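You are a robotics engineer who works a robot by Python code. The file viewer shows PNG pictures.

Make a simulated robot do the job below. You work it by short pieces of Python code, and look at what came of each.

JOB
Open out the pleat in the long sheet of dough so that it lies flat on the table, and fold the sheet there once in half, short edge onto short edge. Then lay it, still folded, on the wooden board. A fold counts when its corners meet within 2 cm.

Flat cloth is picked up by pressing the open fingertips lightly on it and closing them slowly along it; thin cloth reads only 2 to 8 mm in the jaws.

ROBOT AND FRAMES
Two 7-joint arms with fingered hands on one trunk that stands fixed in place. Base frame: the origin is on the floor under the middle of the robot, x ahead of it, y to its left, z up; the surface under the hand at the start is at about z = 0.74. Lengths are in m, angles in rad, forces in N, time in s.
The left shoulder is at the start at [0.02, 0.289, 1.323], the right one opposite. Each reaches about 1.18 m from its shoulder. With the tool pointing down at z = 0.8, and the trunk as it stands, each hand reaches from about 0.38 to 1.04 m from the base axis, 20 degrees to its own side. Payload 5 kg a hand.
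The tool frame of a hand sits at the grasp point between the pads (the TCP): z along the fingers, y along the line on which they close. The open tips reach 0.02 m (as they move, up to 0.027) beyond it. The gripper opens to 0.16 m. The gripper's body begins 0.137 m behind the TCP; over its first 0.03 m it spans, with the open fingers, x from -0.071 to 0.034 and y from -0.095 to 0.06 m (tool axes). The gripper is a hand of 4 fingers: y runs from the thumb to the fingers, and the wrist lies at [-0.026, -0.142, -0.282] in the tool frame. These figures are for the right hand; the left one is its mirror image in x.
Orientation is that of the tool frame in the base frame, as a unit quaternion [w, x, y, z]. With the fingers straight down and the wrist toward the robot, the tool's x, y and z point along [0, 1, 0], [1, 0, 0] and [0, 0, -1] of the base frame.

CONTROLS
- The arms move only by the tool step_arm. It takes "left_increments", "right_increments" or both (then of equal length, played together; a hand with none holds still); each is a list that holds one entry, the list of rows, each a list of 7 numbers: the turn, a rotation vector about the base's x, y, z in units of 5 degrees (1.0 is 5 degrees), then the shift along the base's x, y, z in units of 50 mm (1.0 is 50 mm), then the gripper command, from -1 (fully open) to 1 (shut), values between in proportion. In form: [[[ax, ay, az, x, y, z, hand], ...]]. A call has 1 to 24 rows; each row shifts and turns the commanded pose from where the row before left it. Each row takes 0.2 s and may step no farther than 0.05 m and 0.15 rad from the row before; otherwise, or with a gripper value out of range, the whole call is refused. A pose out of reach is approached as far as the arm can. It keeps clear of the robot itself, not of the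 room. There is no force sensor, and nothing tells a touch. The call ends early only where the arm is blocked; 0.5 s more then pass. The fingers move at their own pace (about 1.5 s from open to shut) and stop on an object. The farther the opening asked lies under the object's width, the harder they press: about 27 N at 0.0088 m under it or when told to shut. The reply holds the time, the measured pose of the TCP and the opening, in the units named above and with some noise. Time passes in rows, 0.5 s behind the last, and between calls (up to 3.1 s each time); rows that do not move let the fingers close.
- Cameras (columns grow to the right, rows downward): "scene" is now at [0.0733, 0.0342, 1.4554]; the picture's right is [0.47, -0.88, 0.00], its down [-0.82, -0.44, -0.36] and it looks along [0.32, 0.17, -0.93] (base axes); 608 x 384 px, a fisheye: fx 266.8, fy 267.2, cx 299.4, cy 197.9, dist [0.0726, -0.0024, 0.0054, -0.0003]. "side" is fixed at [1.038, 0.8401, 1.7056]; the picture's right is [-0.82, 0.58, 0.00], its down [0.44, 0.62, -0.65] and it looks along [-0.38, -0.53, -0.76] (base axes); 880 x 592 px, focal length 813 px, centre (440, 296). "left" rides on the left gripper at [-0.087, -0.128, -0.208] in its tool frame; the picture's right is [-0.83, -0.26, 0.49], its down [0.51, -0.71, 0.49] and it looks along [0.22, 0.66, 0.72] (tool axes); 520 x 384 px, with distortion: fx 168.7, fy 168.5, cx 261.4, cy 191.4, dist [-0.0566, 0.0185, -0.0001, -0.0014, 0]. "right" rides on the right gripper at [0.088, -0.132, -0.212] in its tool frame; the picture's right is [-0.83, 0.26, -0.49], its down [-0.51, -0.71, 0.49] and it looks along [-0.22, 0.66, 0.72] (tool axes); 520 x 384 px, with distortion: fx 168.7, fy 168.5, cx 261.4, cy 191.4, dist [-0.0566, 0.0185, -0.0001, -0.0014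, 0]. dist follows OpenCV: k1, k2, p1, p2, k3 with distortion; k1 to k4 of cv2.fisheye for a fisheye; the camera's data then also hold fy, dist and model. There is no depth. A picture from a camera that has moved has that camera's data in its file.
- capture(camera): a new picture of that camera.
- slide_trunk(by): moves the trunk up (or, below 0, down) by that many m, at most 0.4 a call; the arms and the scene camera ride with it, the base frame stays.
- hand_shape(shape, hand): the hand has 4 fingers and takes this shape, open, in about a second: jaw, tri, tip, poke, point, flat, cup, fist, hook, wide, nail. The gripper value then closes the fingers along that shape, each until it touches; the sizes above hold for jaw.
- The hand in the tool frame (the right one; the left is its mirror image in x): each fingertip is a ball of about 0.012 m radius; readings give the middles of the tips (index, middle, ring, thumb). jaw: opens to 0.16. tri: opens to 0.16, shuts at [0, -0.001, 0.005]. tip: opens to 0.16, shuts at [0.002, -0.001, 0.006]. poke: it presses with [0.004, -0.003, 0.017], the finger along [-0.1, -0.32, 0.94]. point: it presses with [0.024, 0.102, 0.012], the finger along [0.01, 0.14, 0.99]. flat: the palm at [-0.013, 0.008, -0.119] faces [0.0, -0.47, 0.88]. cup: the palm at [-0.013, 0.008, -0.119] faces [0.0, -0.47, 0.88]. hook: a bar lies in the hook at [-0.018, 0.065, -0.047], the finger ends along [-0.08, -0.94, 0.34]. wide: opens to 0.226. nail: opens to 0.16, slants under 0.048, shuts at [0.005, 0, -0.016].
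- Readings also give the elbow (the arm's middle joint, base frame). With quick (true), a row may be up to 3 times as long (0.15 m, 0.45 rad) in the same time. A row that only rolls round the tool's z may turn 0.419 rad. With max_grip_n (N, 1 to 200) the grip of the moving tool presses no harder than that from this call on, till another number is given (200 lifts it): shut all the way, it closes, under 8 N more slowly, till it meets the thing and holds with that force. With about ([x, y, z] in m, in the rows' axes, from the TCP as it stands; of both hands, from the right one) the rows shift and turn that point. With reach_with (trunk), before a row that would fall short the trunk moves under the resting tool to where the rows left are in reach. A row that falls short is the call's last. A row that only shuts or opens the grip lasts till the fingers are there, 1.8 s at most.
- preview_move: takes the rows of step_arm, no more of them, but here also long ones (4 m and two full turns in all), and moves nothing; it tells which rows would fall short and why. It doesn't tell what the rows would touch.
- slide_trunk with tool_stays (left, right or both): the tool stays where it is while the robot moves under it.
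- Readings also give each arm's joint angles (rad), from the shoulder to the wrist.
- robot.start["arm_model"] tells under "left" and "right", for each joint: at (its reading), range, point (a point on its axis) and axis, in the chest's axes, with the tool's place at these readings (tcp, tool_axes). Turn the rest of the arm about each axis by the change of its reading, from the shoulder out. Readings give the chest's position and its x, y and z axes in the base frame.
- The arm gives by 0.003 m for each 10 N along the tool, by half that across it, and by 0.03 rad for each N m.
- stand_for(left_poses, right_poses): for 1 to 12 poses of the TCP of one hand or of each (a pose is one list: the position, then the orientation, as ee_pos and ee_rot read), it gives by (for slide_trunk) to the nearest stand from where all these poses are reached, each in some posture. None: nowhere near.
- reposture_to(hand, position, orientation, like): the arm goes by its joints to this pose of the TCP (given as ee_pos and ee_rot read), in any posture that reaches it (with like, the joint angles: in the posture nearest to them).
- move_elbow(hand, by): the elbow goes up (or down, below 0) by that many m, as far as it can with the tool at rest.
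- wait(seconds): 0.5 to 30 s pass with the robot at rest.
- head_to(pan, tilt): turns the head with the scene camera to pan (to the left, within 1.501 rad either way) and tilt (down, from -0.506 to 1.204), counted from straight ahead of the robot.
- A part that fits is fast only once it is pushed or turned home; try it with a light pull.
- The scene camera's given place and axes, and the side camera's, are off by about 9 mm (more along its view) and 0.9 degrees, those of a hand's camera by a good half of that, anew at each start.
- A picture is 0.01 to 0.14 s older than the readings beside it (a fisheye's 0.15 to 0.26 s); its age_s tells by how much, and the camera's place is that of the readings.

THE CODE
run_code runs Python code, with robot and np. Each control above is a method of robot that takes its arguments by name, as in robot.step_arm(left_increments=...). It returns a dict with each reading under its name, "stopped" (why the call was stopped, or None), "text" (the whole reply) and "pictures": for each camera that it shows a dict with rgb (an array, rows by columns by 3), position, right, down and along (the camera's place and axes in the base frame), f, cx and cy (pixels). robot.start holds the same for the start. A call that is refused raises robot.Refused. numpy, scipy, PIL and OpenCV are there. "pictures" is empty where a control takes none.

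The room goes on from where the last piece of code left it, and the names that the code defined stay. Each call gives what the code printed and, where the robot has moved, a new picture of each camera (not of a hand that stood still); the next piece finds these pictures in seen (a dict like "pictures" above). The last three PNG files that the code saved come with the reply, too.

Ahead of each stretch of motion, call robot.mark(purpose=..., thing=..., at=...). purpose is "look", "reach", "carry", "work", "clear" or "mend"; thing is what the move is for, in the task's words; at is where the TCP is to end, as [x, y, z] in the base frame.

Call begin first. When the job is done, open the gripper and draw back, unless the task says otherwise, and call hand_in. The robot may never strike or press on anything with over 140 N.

Request:
begin()

```text
The code runs in /workdir/runs/start0.
clock: 0.0
left_ee_pos: [0.5832, 0.5682, 0.9805]
left_ee_rot: [0.001, 0.707, 0.707, 0.0]
left_finger_gap: 0.1596
left_shape: jaw
left_fingertips: [[-0.0111, 0.0911, 0.0051], [0.0189, 0.0919, 0.0065], [0.0479, 0.0931, 0.0003], [0.0004, -0.0936, 0.0035]]
left_joint angles: [2.658, 0.644, -0.377, 2.028, -0.707, 0.15, -0.026]
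left_elbow: [0.2118, 0.5694, 1.616]
right_ee_pos: [0.6957, -0.0745, 1.0399]
right_ee_rot: [0.0, 0.707, 0.707, 0.0]
right_finger_gap: 0.1591
right_shape: jaw
right_fingertips: [[0.0113, 0.0905, 0.0053], [-0.0189, 0.0917, 0.0063], [-0.0482, 0.093, -0.0004], [0.0002, -0.0934, 0.0029]]
right_joint angles: [2.536, -0.333, 0.175, 1.906, 1.014, 0.077, -0.642]
right_elbow: [0.2872, -0.1356, 1.6488]
trunk travel left (down, up): [-0.325, 0.365]
chest position: [0.0086, 0.0043, 1.3219]
chest axes: [[1.0, -0.0002, -0.0068], [0.0002, 1.0, -0.0036], [0.0068, 0.0036, 1.0]]
head pan, tilt: [0.496, 1.196]
at 0 s; pictures: scene, right, left, side
```

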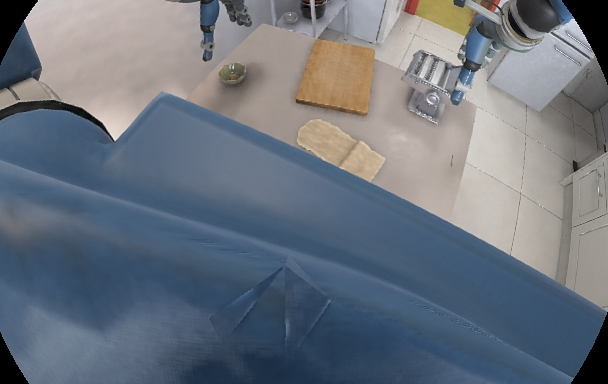

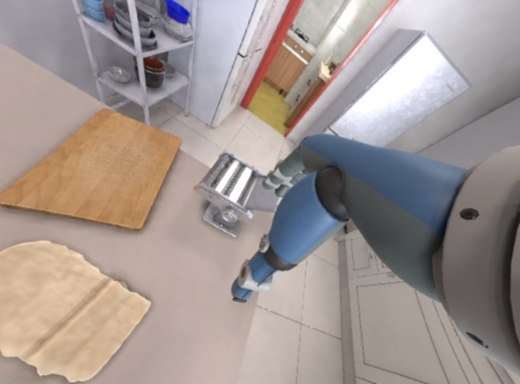

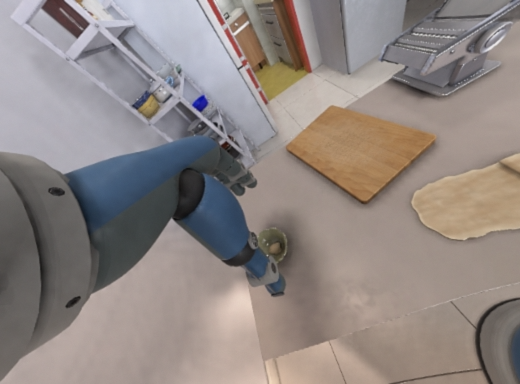

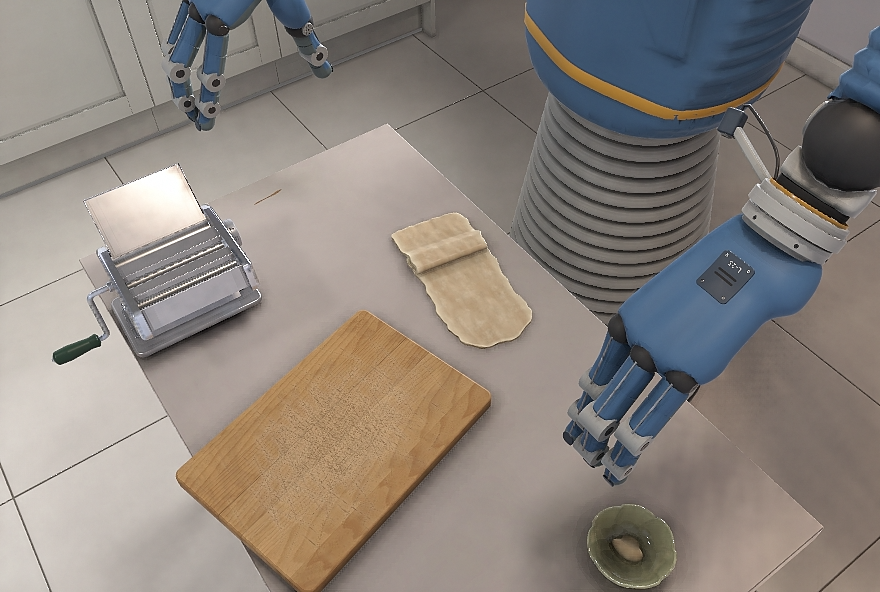

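```python
import cv2, numpy as np
from PIL import Image
S=robot.start
print(S.keys())
for k,v in S['pictures'].items():
    print(k,{a:(b if a!='rgb' else b.shape) for a,b in v.items()})
def crop(pic,box,s,name):
    im=Image.fromarray(pic['rgb']).crop(box)
    im=im.resize((im.width*s,im.height*s),Image.BICUBIC); im.save(name)
P=S['pictures']
crop(P['side'],(370,190,560,370),6,'a.png')
crop(P['right'],(0,220,180,384),6,'b.png')
crop(P['scene'],(280,100,400,200),8,'c.png')
print(S['arm_model'])
```

```text
dict_keys(['stopped', 'text', 'clock', 'left_ee_pos', 'left_ee_rot', 'left_finger_gap', 'left_shape', 'left_fingertips', 'left_joint angles', 'left_elbow', 'right_ee_pos', 'right_ee_rot', 'right_finger_gap', 'right_shape', 'right_fingertips', 'right_joint angles', 'right_elbow', 'trunk travel left (down, up)', 'chest position', 'chest axes', 'head pan, tilt', 'pictures', 'arm_model'])
scene {'position': array([0.0733, 0.0342, 1.4554]), 'right': array([ 0.4748, -0.8801,  0.    ]), 'down': array([-0.8214, -0.4431, -0.359 ]), 'along': array([ 0.316 ,  0.1705, -0.9333]), 'f': 266.8, 'cx': 299.4, 'cy': 197.9, 'fy': 267.2, 'dist': array([ 0.0726, -0.0024,  0.0054, -0.0003]), 'model': 'fisheye', 'age_s': 0.179, 'rgb': (384, 608, 3)}
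right {'position': array([0.5618, 0.0161, 1.2521]), 'right': array([ 0.2601, -0.8337,  0.4871]), 'down': array([-0.7096, -0.5072, -0.489 ]), 'along': array([ 0.6548, -0.2184, -0.7235]), 'f': 168.7, 'cx': 261.4, 'cy': 191.4, 'fy': 168.5, 'dist': array([-0.0566,  0.0185, -0.0001, -0.0014,  0.    ]), 'model': 'radial', 'age_s': 0.033, 'rgb': (384, 520, 3)}
left {'position': array([0.4537, 0.4803, 1.1896]), 'right': array([-0.26  , -0.834 , -0.4867]), 'down': array([-0.7083,  0.5073, -0.4908]), 'along': array([ 0.6562,  0.2171, -0.7226]), 'f': 168.7, 'cx': 261.4, 'cy': 191.4, 'fy': 168.5, 'dist': array([-0.0566,  0.0185, -0.0001, -0.0014,  0.    ]), 'model': 'radial', 'age_s': 0.048, 'rgb': (384, 520, 3)}
side {'position': array([1.038 , 0.8401, 1.7056]), 'right': array([-0.8169,  0.5767,  0.    ]), 'down': array([ 0.437 ,  0.619 , -0.6526]), 'along': array([-0.3764, -0.5332, -0.7577]), 'f': 813.3, 'cx': 440.0, 'cy': 296.0, 'age_s': 0.041, 'rgb': (592, 880, 3)}
{'left': {'at': [2.65761, 0.64455, -0.37717, 2.02877, -0.70756, 0.14957, -0.02635], 'range': [[-1.15192, 2.96706], [-0.40143, 2.56563], [-2.56563, 2.56563], [0.03491, 2.51327], [-2.86234, 2.86234], [-2.00713, 2.00713], [-3.00197, 3.00197]], 'point': [[0.011, 0.2034, 0.0018], [0.011, 0.2843, 0.002], [0.0603, 0.3645, 0.0976], [0.2003, 0.5621, 0.299], [0.2872, 0.5854, 0.1962], [0.4239, 0.5859, -0.0489], [0.4576, 0.5861, -0.0924]], 'axis': [[0.0, -1.0, -0.0036], [-0.8882, -0.0017, 0.4594], [-0.3672, -0.5983, -0.7122], [-0.5837, 0.7444, -0.3243], [-0.4872, -0.0015, 0.8733], [0.0214, -0.9997, 0.0102], [-0.6119, -0.005, 0.7909]], 'slides': [False, False, False, False, False, False, False], 'tcp': [0.57, 0.5612, -0.3292], 'tool_axes': [[-0.0005, 1.0, 0.006], [0.9999, 0.0004, 0.0127], [0.0127, 0.006, -0.9999]]}, 'right': {'at':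 [2.53596, -0.33249, 0.17506, 1.9059, 1.01421, 0.0761, -0.64298], 'range': [[-1.15192, 2.96706], [-0.40143, 2.56563], [-2.56563, 2.56563], [0.03491, 2.51327], [-2.86234, 2.86234], [-2.00713, 2.00713], [-3.00197, 3.00197]], 'point': [[0.011, -0.213, 0.0002], [0.011, -0.2939, 0.0], [0.0825, -0.2504, 0.1048], [0.2764, -0.1433, 0.3288], [0.3771, -0.1241, 0.2385], [0.535, -0.1098, 0.0069], [0.5686, -0.1095, -0.0366]], 'axis': [[0.0, -1.0, -0.0036], [0.8259, 0.0021, -0.5638], [0.5329, 0.3236, 0.7819], [-0.3251, 0.9314, -0.1639], [0.5625, 0.0511, -0.8252], [-0.4737, -0.7981, -0.3723], [0.6124, 0.0053, -0.7905]], 'slides': [False, False, False, False, False, False, False], 'tcp': [0.6811, -0.0815, -0.273], 'tool_axes': [[-0.0004, 1.0, 0.0064], [0.9999, 0.0003, 0.0134], [0.0134, 0.0064, -0.9999]]}}
at 0 s; pictures: a.png, b.png, c.png
```

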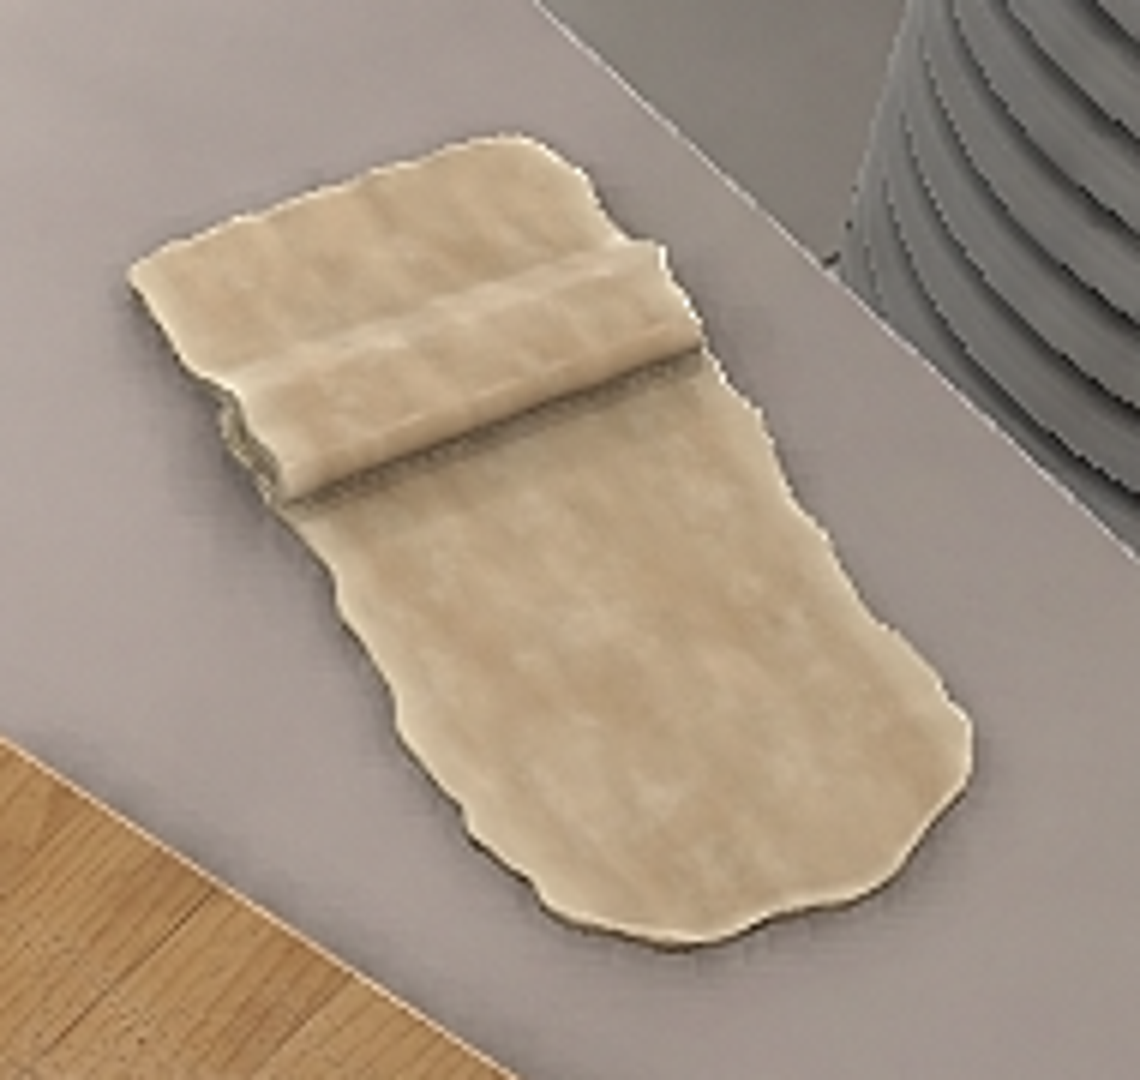

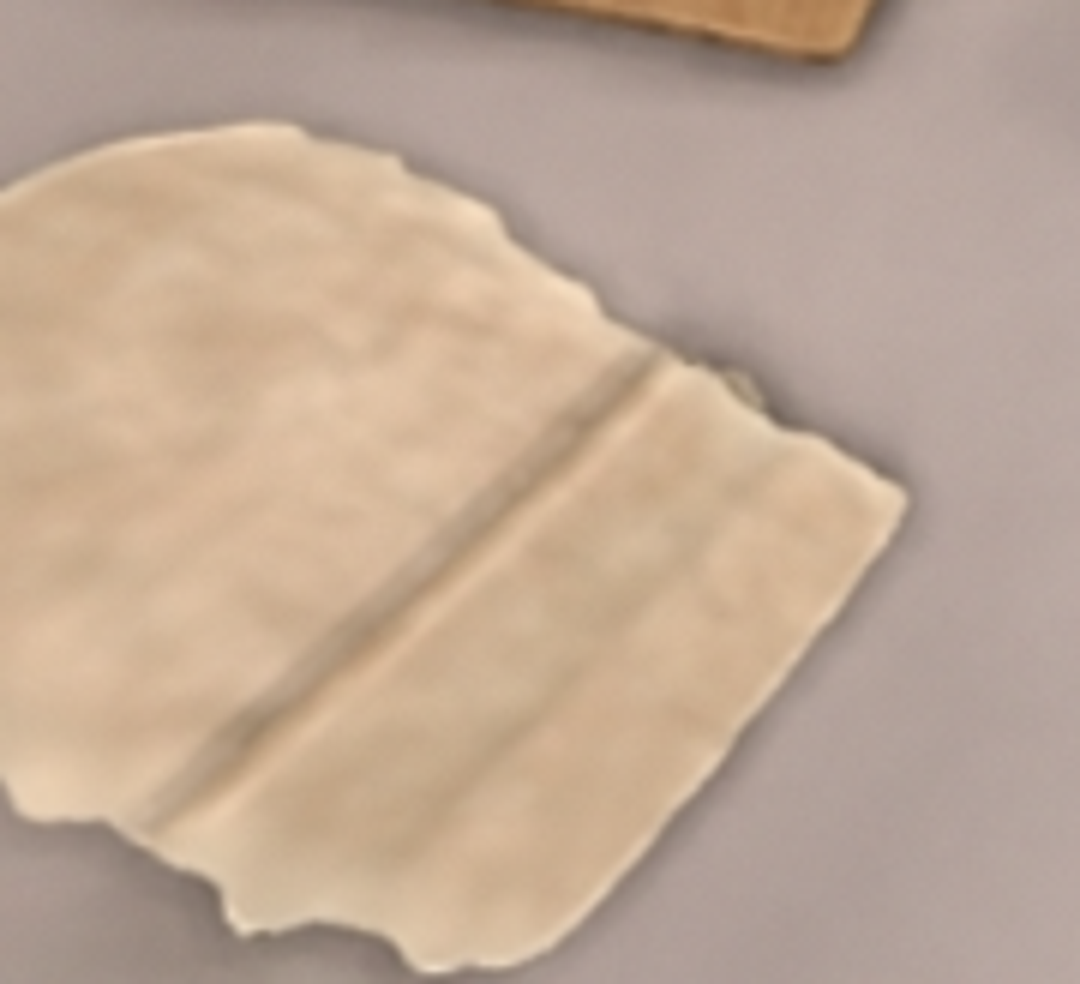

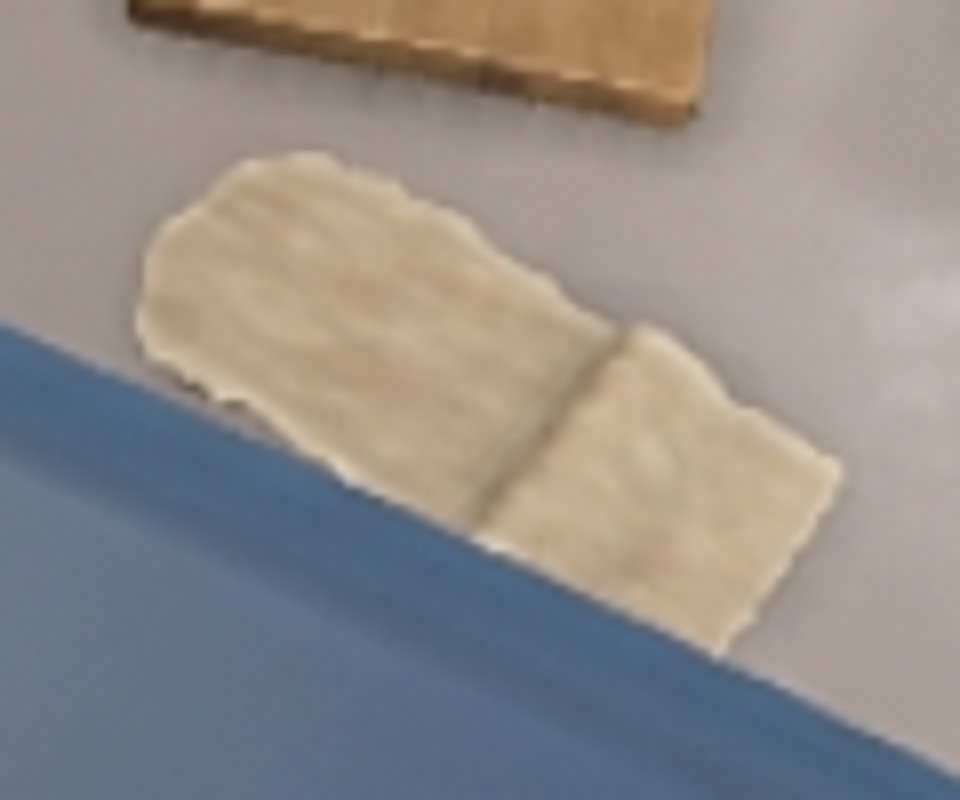

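```python
from scipy.spatial.transform import Rotation as R
def camR(p): return np.array([p['right'],p['down'],p['along']])
def proj(p,X):
    X=np.atleast_2d(np.array(X,float)); Xc=(X-p['position'])@camR(p).T
    x=Xc[:,0]/Xc[:,2]; y=Xc[:,1]/Xc[:,2]
    fy=p.get('fy',p['f']); m=p.get('model')
    if m=='fisheye':
        r=np.hypot(x,y); th=np.arctan2(np.hypot(Xc[:,0],Xc[:,1]),Xc[:,2]); k=p['dist']
        td=th*(1+k[0]*th**2+k[1]*th**4+k[2]*th**6+k[3]*th**8)
        rr=np.hypot(Xc[:,0],Xc[:,1])+1e-12
        x=Xc[:,0]/rr*td; y=Xc[:,1]/rr*td
    elif m=='radial':
        k1,k2,p1,p2,k3=p['dist']; r2=x*x+y*y
        s=1+k1*r2+k2*r2**2+k3*r2**3
        x,y=x*s+2*p1*x*y+p2*(r2+2*x*x), y*s+p1*(r2+2*y*y)+2*p2*x*y
        x=np.where(Xc[:,2]>0,x,1e3)
    return np.stack([p['f']*x+p['cx'],fy*y+p['cy']],1)
def ray(p,uv):
    uv=np.array(uv,float).reshape(-1,1,2); fy=p.get('fy',p['f']); m=p.get('model')
    K=np.array([[p['f'],0,p['cx']],[0,fy,p['cy']],[0,0,1]])
    if m=='fisheye': n=cv2.fisheye.undistortPoints(uv,K,np.array(p['dist']))
    elif m=='radial': n=cv2.undistortPointsIter(uv,K,np.array(p['dist']),None,None,(3,100,1e-9))
    else: n=cv2.undistortPoints(uv,K,None)
    n=n.reshape(-1,2); d=np.c_[n,np.ones(len(n))]@camR(p)
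    return d/np.linalg.norm(d,axis=1,keepdims=True)
def onz(p,uv,z):
    d=ray(p,uv); t=(z-p['position'][2])/d[:,2]
    return p['position']+d*t[:,None]
def tri(obs):
    A=np.zeros((3,3)); b=np.zeros(3)
    for p,uv in obs:
        d=ray(p,uv)[0]; M=np.eye(3)-np.outer(d,d); A+=M; b+=M@p['position']
    X=np.linalg.solve(A,b)
    return X,[np.round(proj(p,X)[0]-uv,1) for p,uv in obs]
def ortho(p,z,xr=(0.25,0.9),yr=(-0.25,0.55),res=0.001,grid=0.05):
    xs=np.arange(xr[1],xr[0],-res); ys=np.arange(yr[1],yr[0],-res)
    XX,YY=np.meshgrid(xs,ys,indexing='ij')
    uv=proj(p,np.c_[XX.ravel(),YY.ravel(),np.full(XX.size,z)]).reshape(*XX.shape,2).astype(np.float32)
    im=cv2.remap(p['rgb'],uv[...,0],uv[...,1],cv2.INTER_CUBIC)
    if grid:
        ov=im.copy()
        for x in np.arange(np.ceil(xr[0]/grid)*grid,xr[1],grid):
            r=int(round((xr[1]-x)/res)); cv2.line(ov,(0,r),(im.shape[1],r),(0,0,255),1); cv2.putText(im,'%.2f'%x,(2,r-2),0,0.4,(255,255,0),1);cv2.putText(ov,'%.2f'%x,(2,r-2),0,0.4,(255,255,0),1)
        for y in np.arange(np.ceil(yr[0]/grid)*grid,yr[1],grid):
            c=int(round((yr[1]-y)/res)); cv2.line(ov,(c,0),(c,im.shape[0]),(0,0,255),1); cv2.putText(im,'%.2f'%y,(c+2,12),0,0.4,(255,255,0),1);cv2.putText(ov,'%.2f'%y,(c+2,12),0,0.4,(255,255,0),1)
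        im=cv2.addWeighted(im,0.75,ov,0.25,0)
    return im
def save(im,n): Image.fromarray(im).save(n)
save(ortho(P['side'],0.74,xr=(0.2,0.95),yr=(-0.3,0.7)),'a.png')
save(ortho(P['right'],0.74,xr=(0.2,0.95),yr=(-0.3,0.7)),'b.png')
save(ortho(P['left'],0.74,xr=(0.2,0.95),yr=(-0.3,0.7)),'c.png')
```

```text
at 0 s; pictures: a.png, b.png, c.png
```

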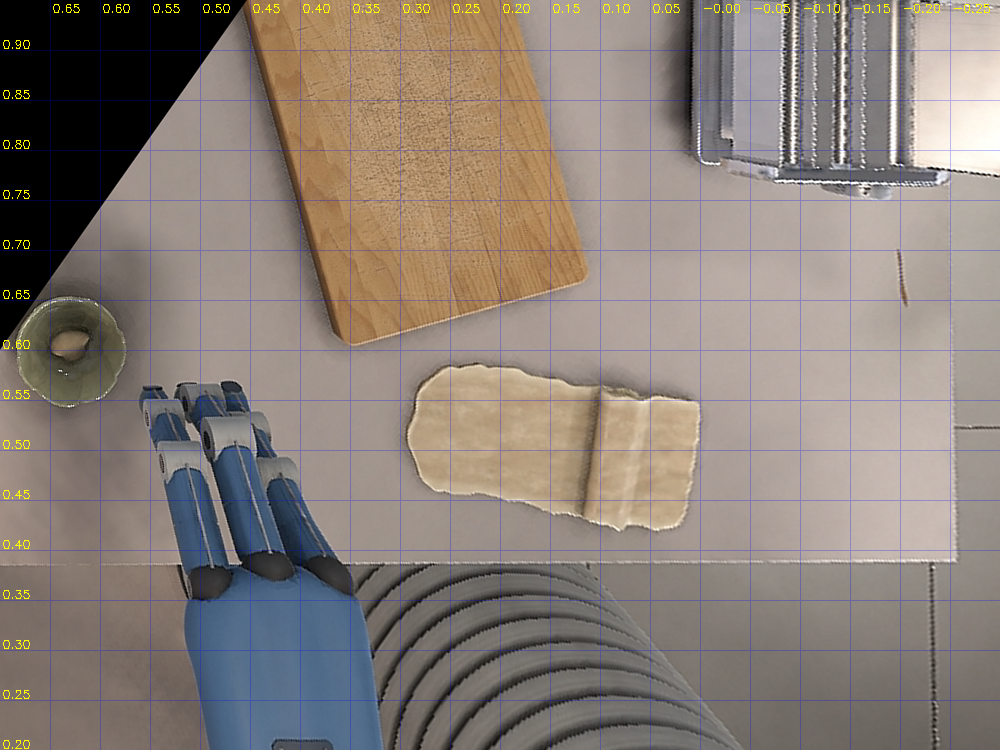

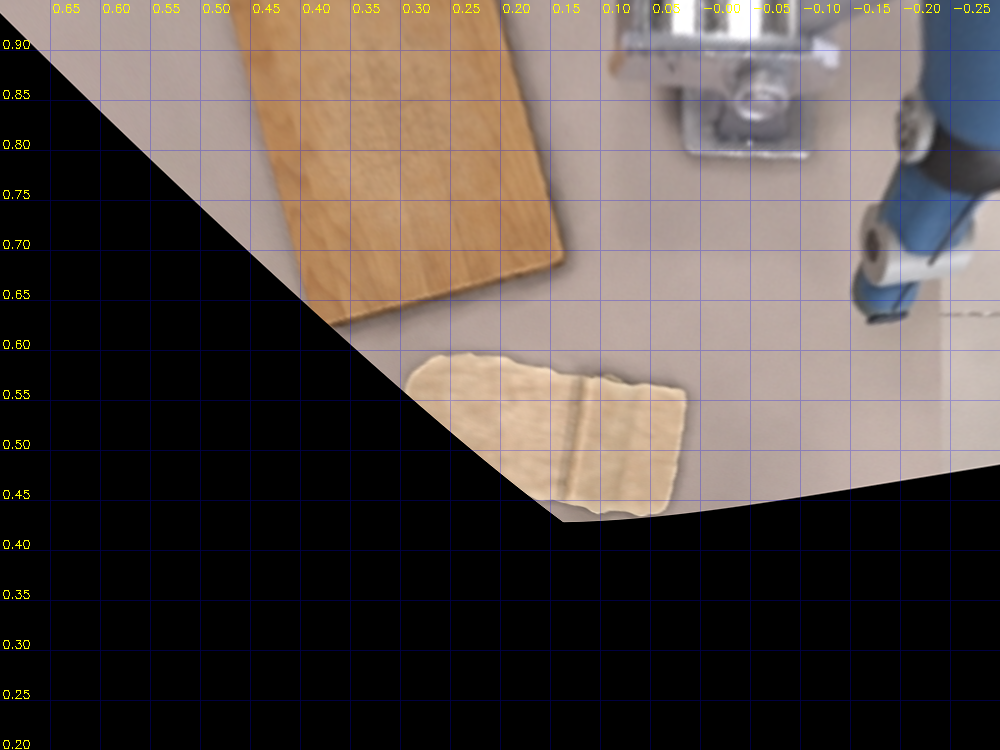

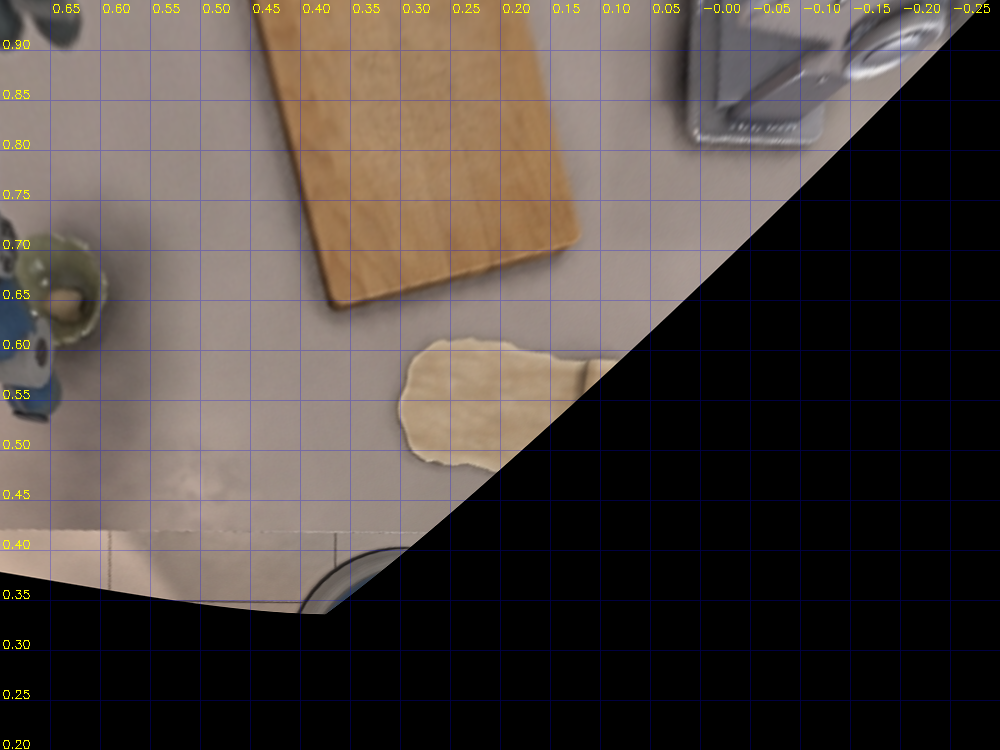

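```python
def cap(c,n=1):
    ps=[robot.capture(camera=c)['pictures'][c] for _ in range(n)]
    p=dict(ps[-1]); 
    if n>1:
        p['rgb']=np.mean([q['rgb'].astype(float) for q in ps],0).round().astype(np.uint8)
        for k in ['position','right','down','along']: p[k]=np.mean([q[k] for q in ps],0)
    return p
r=robot.capture(camera='side'); print(r['text'])
P0={c:cap(c,4) for c in ['side','scene','left','right']}
for c in P0: print(c,P0[c]['position'],P0[c]['along'])
def cropg(pic,box,s,name=None,step=10,pts=None):
    im=np.array(Image.fromarray(pic['rgb']).crop(box).resize(((box[2]-box[0])*s,(box[3]-box[1])*s),Image.BICUBIC))
    if step:
        for u in range((box[0]//step+1)*step,box[2],step):
            c=int((u-box[0]+0.5)*s); cv2.line(im,(c,0),(c,8),(255,0,0),1); cv2.putText(im,str(u),(c-10,20),0,0.35,(255,0,0),1)
        for v in range((box[1]//step+1)*step,box[3],step):
            c=int((v-box[1]+0.5)*s); cv2.line(im,(0,c),(8,c),(255,0,0),1); cv2.putText(im,str(v),(10,c+4),0,0.35,(255,0,0),1)
    if pts is not None:
        for u,v in pts:
            cv2.circle(im,(int((u-box[0]+0.5)*s),int((v-box[1]+0.5)*s)),3,(255,0,0),-1)
    if name: save(im,name)
    return im
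def qR(q): return R.from_quat([q[1],q[2],q[3],q[0]])
def tips(r,h): return np.array(r[h+'_ee_pos'])+qR(r[h+'_ee_rot']).apply(np.array(r[h+'_fingertips']))
TL=tips(S,'left');TR=tips(S,'right')
print(proj(P0['side'],TL),proj(P0['side'],TR))
cropg(P0['side'],(150,0,350,150),6,'a.png',pts=proj(P0['side'],TR))
cropg(P0['side'],(540,370,690,510),7,'b.png',pts=proj(P0['side'],TL))
cropg(P0['scene'],(170,0,500,200),4,'c.png',step=20,pts=proj(P0['scene'],np.r_[TL,TR]))
```

```text
taken
side [1.038  0.8401 1.7056] [-0.3764 -0.5332 -0.7577]
scene [0.0733 0.0342 1.4554] [ 0.316   0.1705 -0.9333]
left [0.4537 0.4803 1.1896] [ 0.6562  0.2171 -0.7226]
right [0.5618 0.0161 1.2521] [ 0.6548 -0.2184 -0.7235]
[[569.48728354 433.63856131]
 [588.26525061 455.73328367]
 [607.9709297  474.41934951]
 [702.36007261 357.09667629]] [[203.66627035 122.60583586]
 [193.60122852 112.25275907]
 [182.68761861  97.85815514]
 [319.62851678  71.22323705]]
at 0 s; pictures: a.png, b.png, c.png
```

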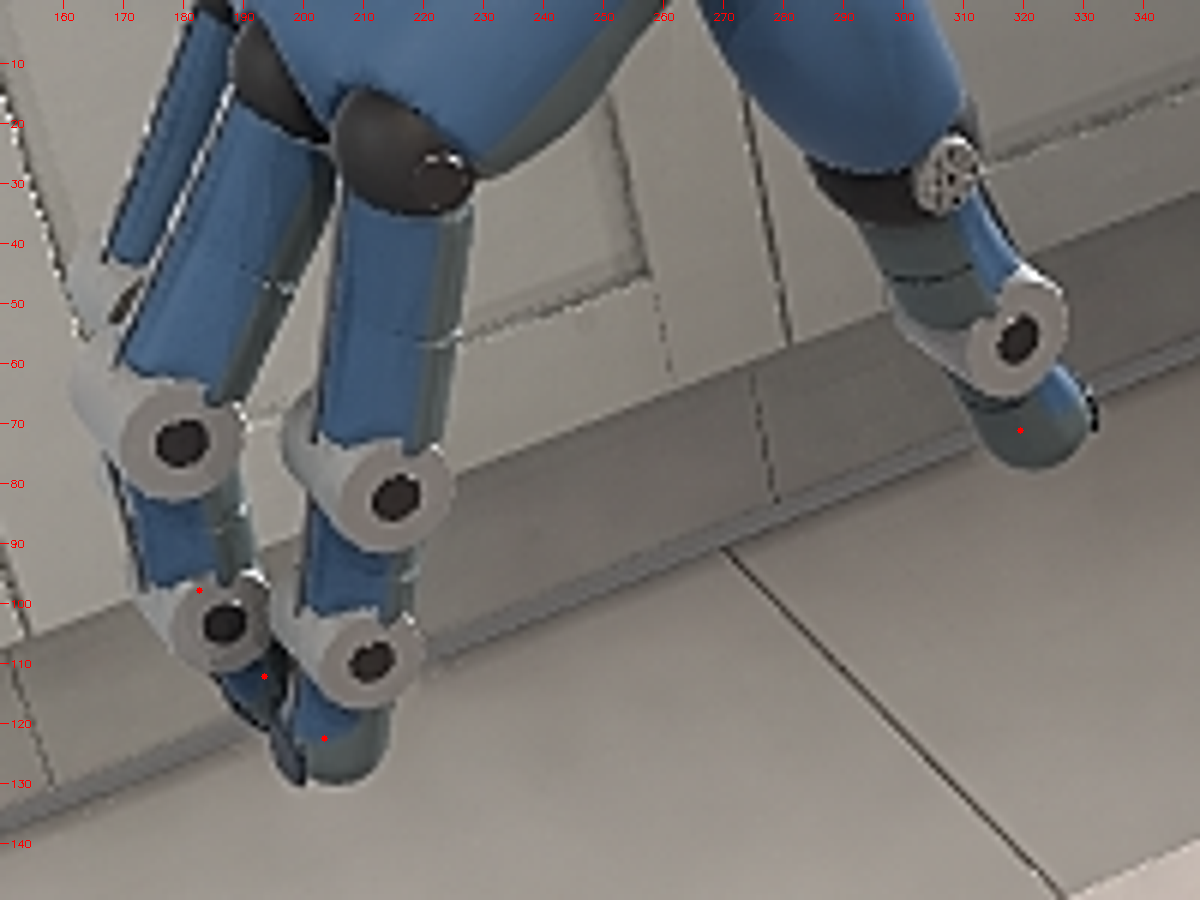

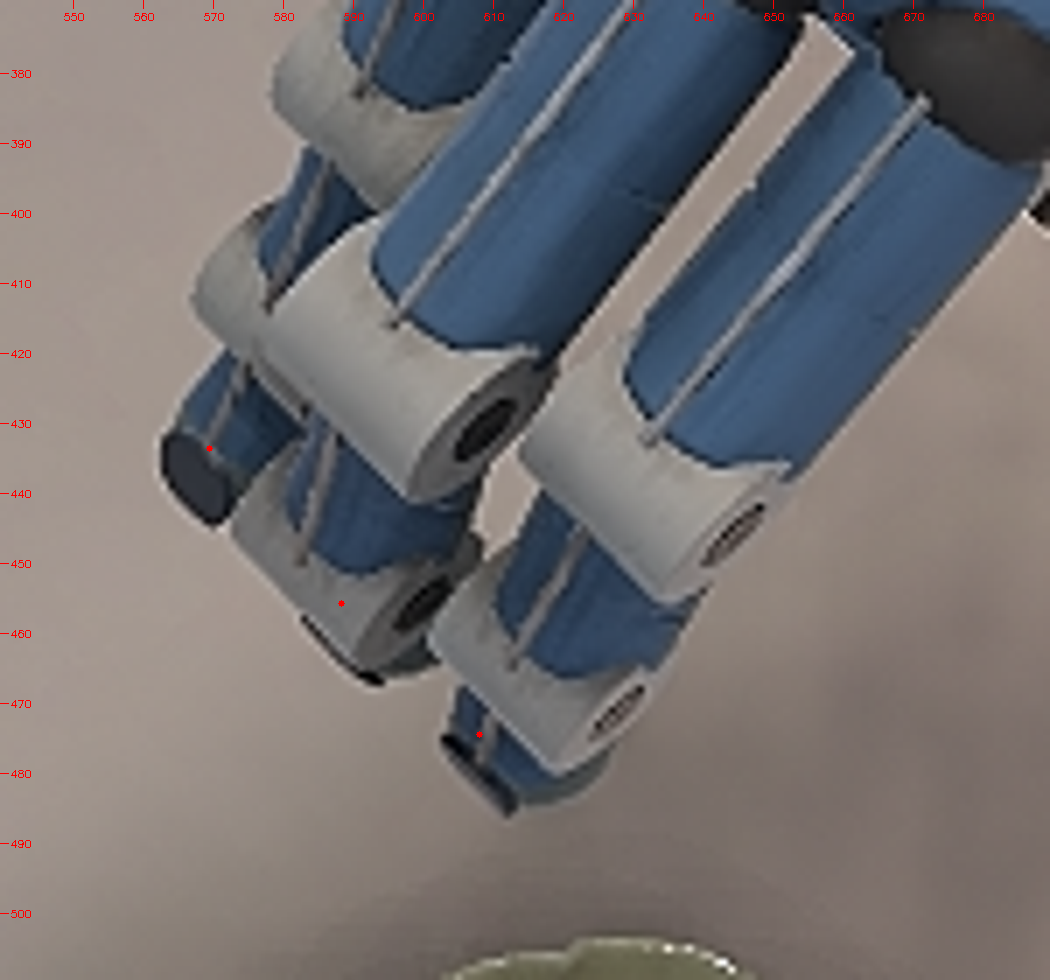

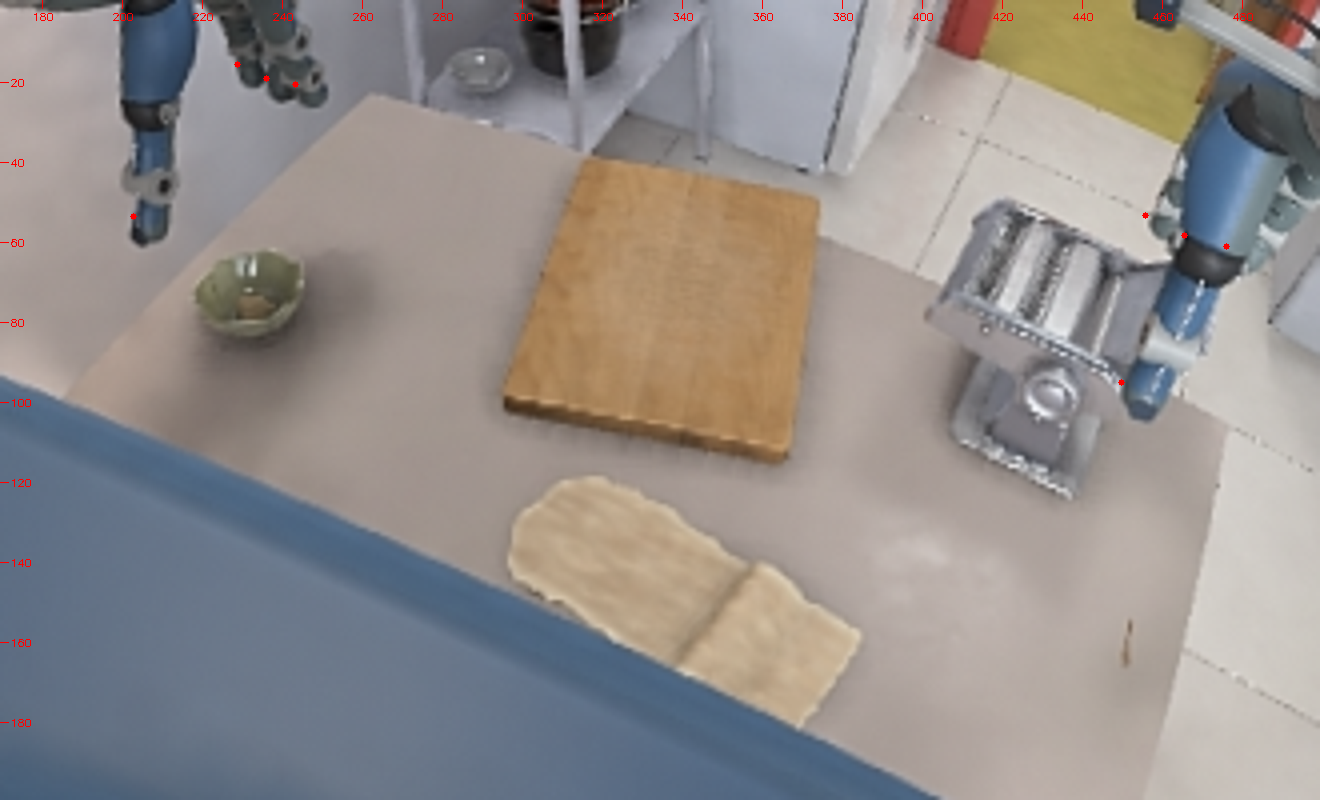

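```python
cropg(P0['right'],(0,90,300,384),4,'a.png',step=20,pts=proj(P0['right'],TR))
cropg(P0['left'],(220,80,520,384),4,'b.png',step=20,pts=proj(P0['left'],TL))
cropg(P0['side'],(160,110,560,592),3,'c.png',step=20)
```

```text
at 0 s; pictures: a.png, b.png, c.png
```

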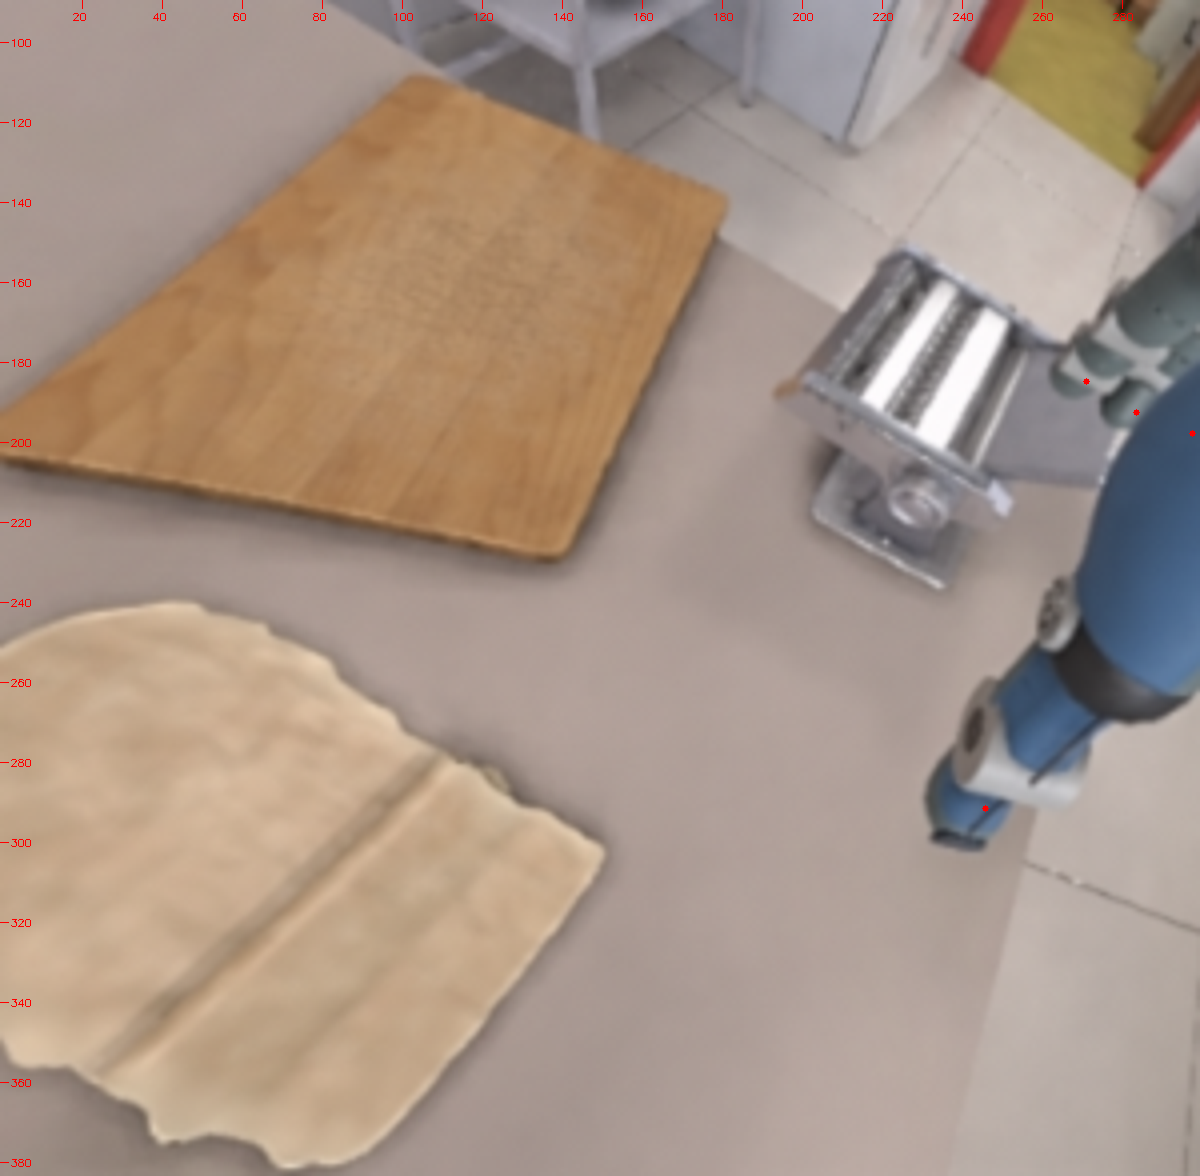

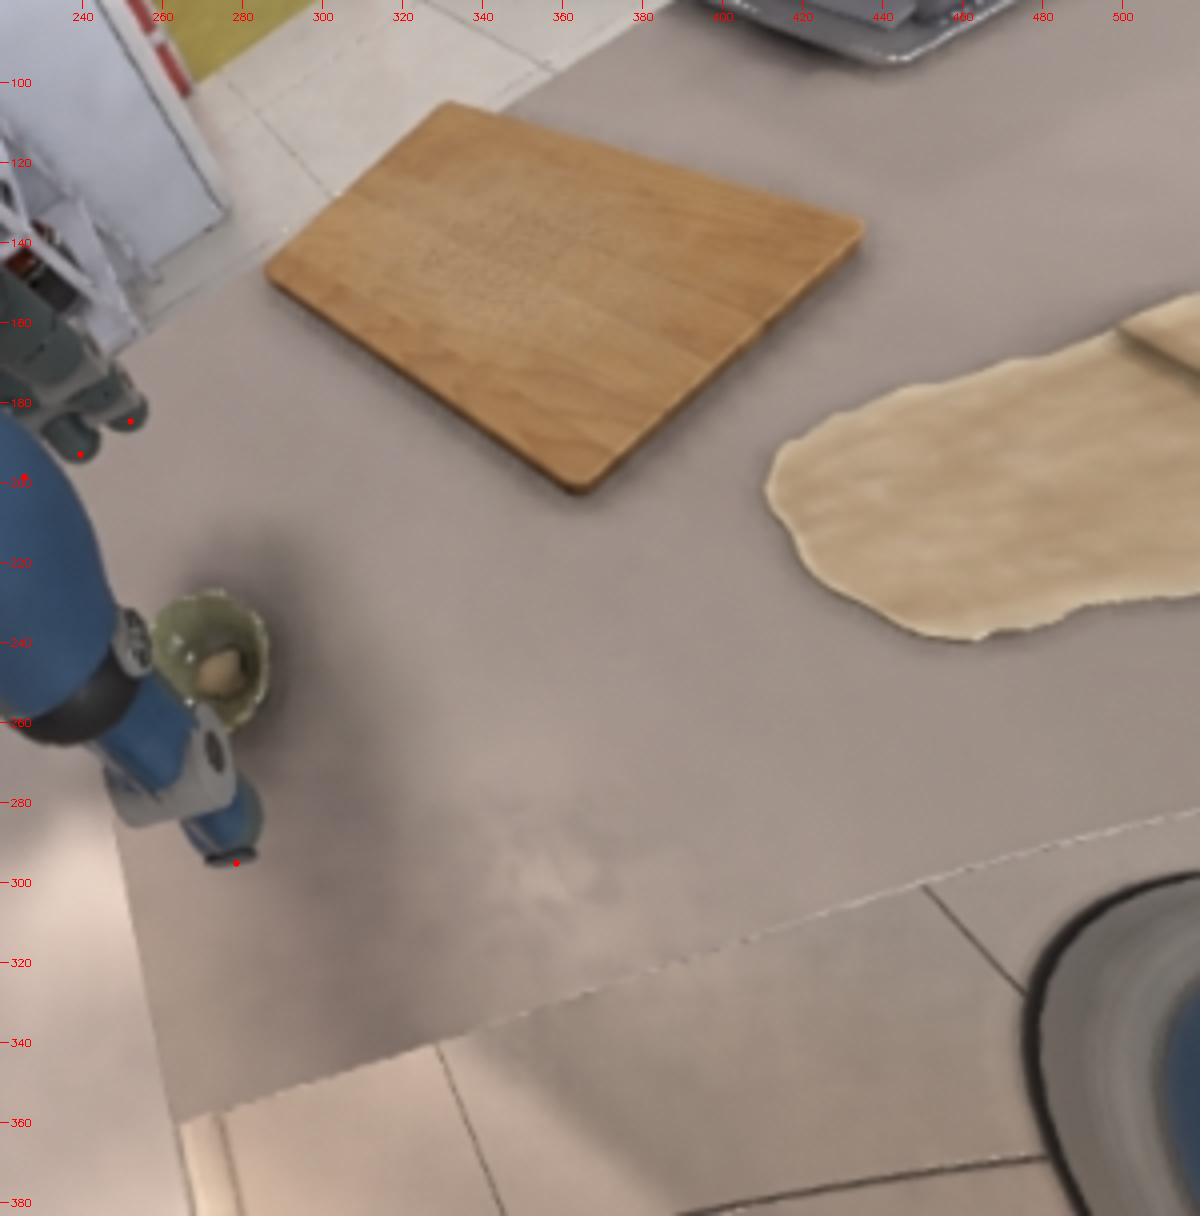

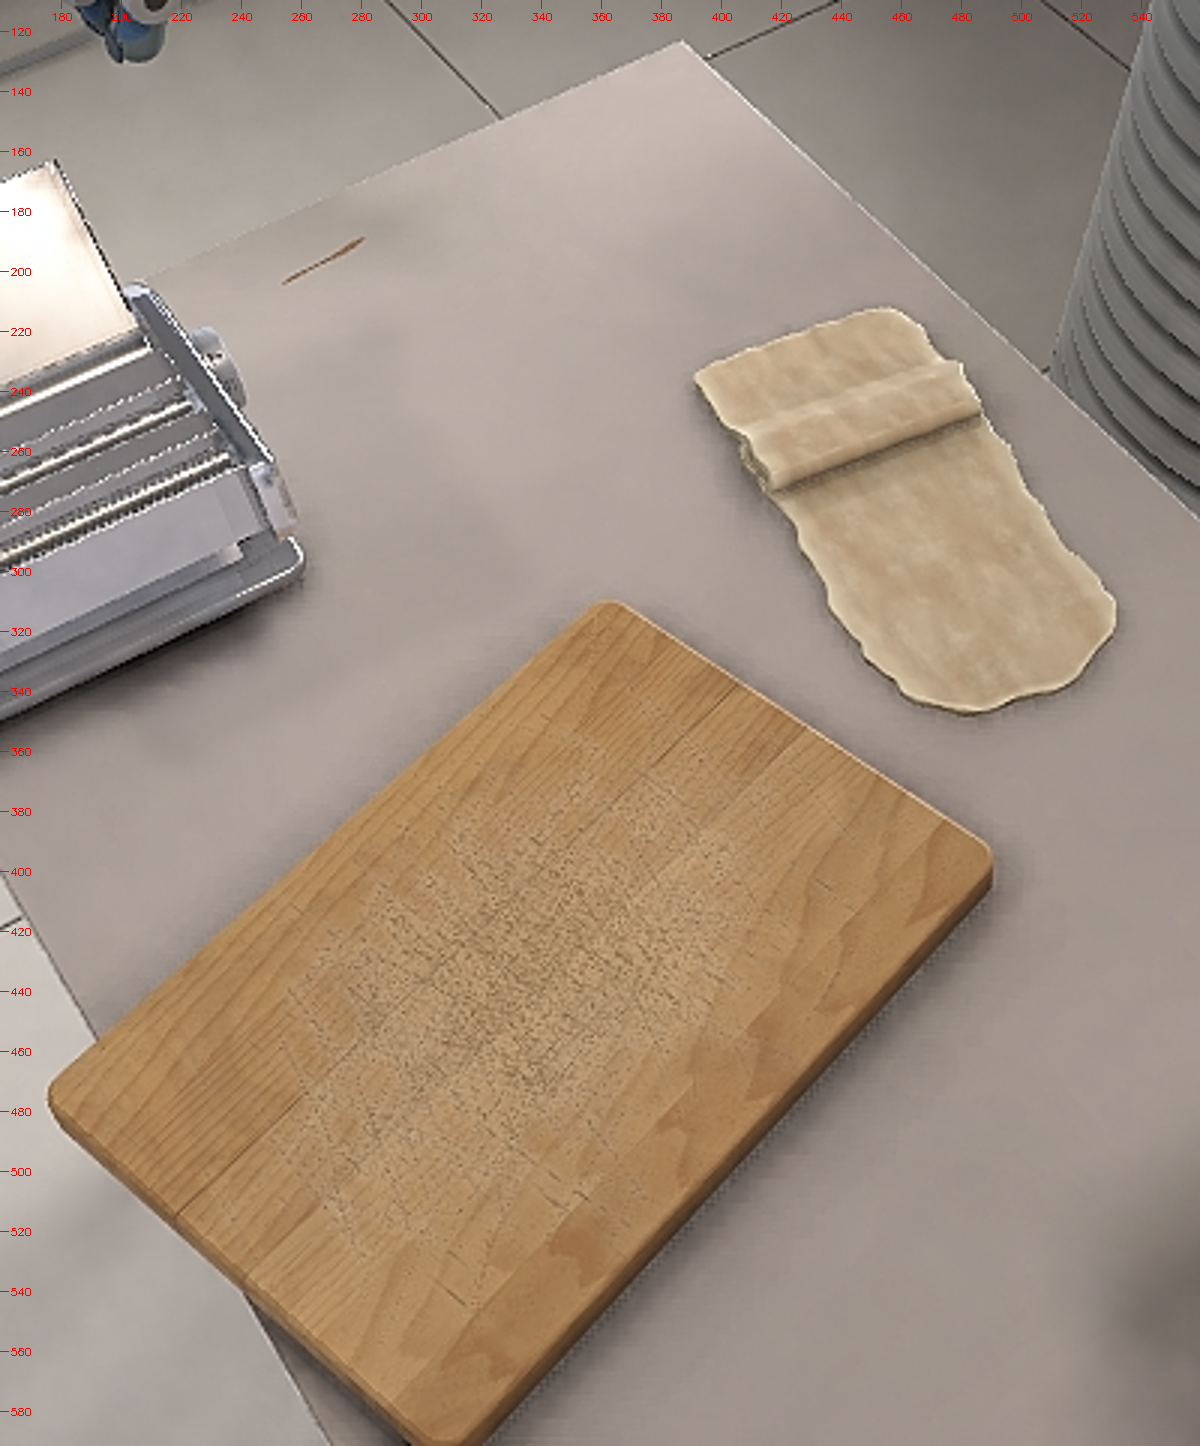

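```python
from scipy.optimize import least_squares
def corr(p,d):
    q=dict(p); Rc=camR(p)  # d in camera frame: rot(3), shift(3)
    Rn=R.from_rotvec(d[:3]).as_matrix()@Rc
    q['right'],q['down'],q['along']=Rn; q['position']=p['position']+d[3:]@Rc
    return q
obs={
'B1':dict(side=(362.5,310.2),right=(140.3,227.8),left=(435.3,136),scene=(366.3,111.3)),
'B2':dict(side=(489.8,395.2),left=(364.5,200.5),scene=(295.8,98.5)),
'B3':dict(side=(306.2,589.5),right=(102.5,108.5),left=(285.8,146.3),scene=(316.3,39)),
'B4':dict(side=(176.2,474.5),right=(181.3,139.5),left=(331.3,104.8),scene=(374,49.5)),
'D1':dict(side=(391.2,235.2),right=(150.8,302.3),scene=(384.8,158)),
'T2':dict(side=(822,527),left=(263.5,360.5)),
'T3':dict(side=(80,260),scene=(476.5,106.5)),
'S1':dict(side=(253.8,204.2),scene=(452,154.5)),
'S2':dict(side=(280.8,188.8),scene=(451,166)),
'F':dict(scene=(376,42.5),right=(210.8,125.8),left=(275,133)),
'G':dict(left=(275,247.5),side=(627,548),scene=(233,76.3)),
'P':dict(side=(417.5,272.5),right=(112,279.5),left=(499,161),scene=(359.5,140.5)),
}
known=[('side',TR[3],(322,69.2),1.5),('side',TR[0],(205.8,122),1.5),('side',TL[0],(572.5,433.5),2.5),('side',TL[2],(615,475),2.5),
('scene',TL[3],(207,55),1.2),('scene',TL[0],(247.5,22.5),1.2),('scene',TR[3],(455.8,99),1.2),
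('right',TR[0],(267.8,183.8),1.2),('right',TR[1],(280.5,191),1.2),('right',TR[3],(240.8,290.3),2),
('left',TL[0],(251.3,182),1.2),('left',TL[1],(238.5,189.5),1.2),('left',TL[3],(275.5,284),2.5)]
cams=['side','scene','left','right']; names=list(obs)
X0=np.array([tri([(P0[c],uv) for c,uv in obs[n].items()])[0] for n in names])
sig={'side':(0.009,0.006),'scene':(0.009,0.006),'left':(0.006,0.0035),'right':(0.006,0.0035)}
def res(v):
    D=v[:24].reshape(4,6); zt,zb=v[24:26]; X=v[26:].reshape(-1,3)
    C={c:corr(P0[c],D[i]) for i,c in enumerate(cams)}; o=[]
    for i,c in enumerate(cams): o+=list(D[i,:3]/sig[c][0])+list(D[i,3:]/sig[c][1])
    for n,x in zip(names,X):
        for c,uv in obs[n].items(): o+=list((proj(C[c],x)[0]-uv)/((1.2 if c=='side' else 0.7)*(2 if n in 'GP' else 1)))
        if n[0]=='B': o.append((x[2]-zb)/0.0005)
        if n[0] in 'TS': o.append((x[2]-zt)/0.0005)
        if n[0]=='D': o.append((x[2]-zt-0.003)/0.001)
        if n=='F': o.append(x[2]/0.02)
    for c,x,uv,s in known: o+=list((proj(C[c],x)[0]-uv)/s)
    o.append((zt-0.74)/0.01)
    return np.array(o)
sol=least_squares(res,np.r_[np.zeros(24),0.74,0.76,X0.ravel()],loss='soft_l1')
v=sol.x; DC={c:v[6*i:6*i+6] for i,c in enumerate(cams)}
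np.set_printoptions(precision=4,suppress=True,linewidth=150)
print(DC,v[24:26],np.sqrt(np.diag(np.linalg.inv(sol.jac.T@sol.jac)))[24:32]); 
for n,x in zip(names,v[26:].reshape(-1,3)): print(n,x)
print(np.round(sol.fun,1))
C0={c:corr(P0[c],DC[c]) for c in cams}
ims=[ortho(C0[c],v[24]+0.003,xr=(0.38,0.72),yr=(-0.15,0.4)) for c in cams]
save(np.vstack([np.hstack(ims[:2]),np.hstack(ims[2:])]),'a.png')
```

```text
{'side': array([ 0.005 ,  0.0103, -0.0083,  0.0049, -0.0028,  0.0058]), 'scene': array([-0.0026,  0.0079,  0.0038, -0.0061, -0.0064,  0.0031]), 'left': array([ 0.0167, -0.0079,  0.0038,  0.0007,  0.0006, -0.0156]), 'right': array([-0.0003, -0.0084, -0.0015,  0.0034,  0.002 , -0.0008])} [0.7403 0.7596] [0.0029 0.0024 0.0019 0.0019 0.0024 0.0019 0.0016 0.0024]
B1 [0.6896 0.1276 0.7596]
B2 [0.6249 0.3613 0.7596]
B3 [0.9628 0.4517 0.7597]
B4 [1.0273 0.22   0.7595]
D1 [0.5608 0.0093 0.7437]
T2 [0.4004 0.7468 0.7403]
T3 [ 0.9982 -0.2494  0.7402]
S1 [ 0.7072 -0.1994  0.7402]
S2 [ 0.6535 -0.206   0.7403]
F [2.158  0.4306 0.0065]
G [0.6226 0.6293 0.755 ]
P [0.5744 0.1058 0.7489]
[ 0.6  1.1 -0.9  0.8 -0.5  1.  -0.3  0.9  0.4 -1.  -1.1  0.5  2.8 -1.3  0.6  0.2  0.2 -4.5 -0.  -1.4 -0.3  1.   0.6 -0.2 -1.   0.3 -1.1  0.2 -0.
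 -0.6 -0.   0.7  0.   0.3  0.2  0.2 -0.   0.3 -0.4 -0.   1.   0.5  0.9  0.2  0.2  0.1  0.5 -0.   0.2 -0.2 -0.7 -0.5 -0.7 -0.1  0.2  0.2 -0.2 -0.2
 -0.2  1.2  0.5  0.4 -0.6  0.2  0.4 -0.2  0.  -0.1  0.1 -0.   0.  -1.  -0.3 -1.1 -0.2  0.6 -0.3  0.5 -1.1 -0.2 -0.5  0.4 -0.4  0.9  0.2 -0.2  0.4
  0.6 -0.6  0.   0.3  0.3 -0.1  0.3 -0.1 -0.   0.2 -0.1 -0.3  0.3 -0.1 -0.2  0.2 -0.2 -0.6  0.3  0.1 -0.1  0.2  0.   1.1 -0.5 -0.3 -0.7 -0.1  0.3
  0.1 -0.2 -0.2 -0.3  0.1 -0.  -0.1  0.5  0.5 -0.3 -0.3  0.   0.4  0.2 -0.2 -0.   0. ]
at 0 s; pictures: a.png
```

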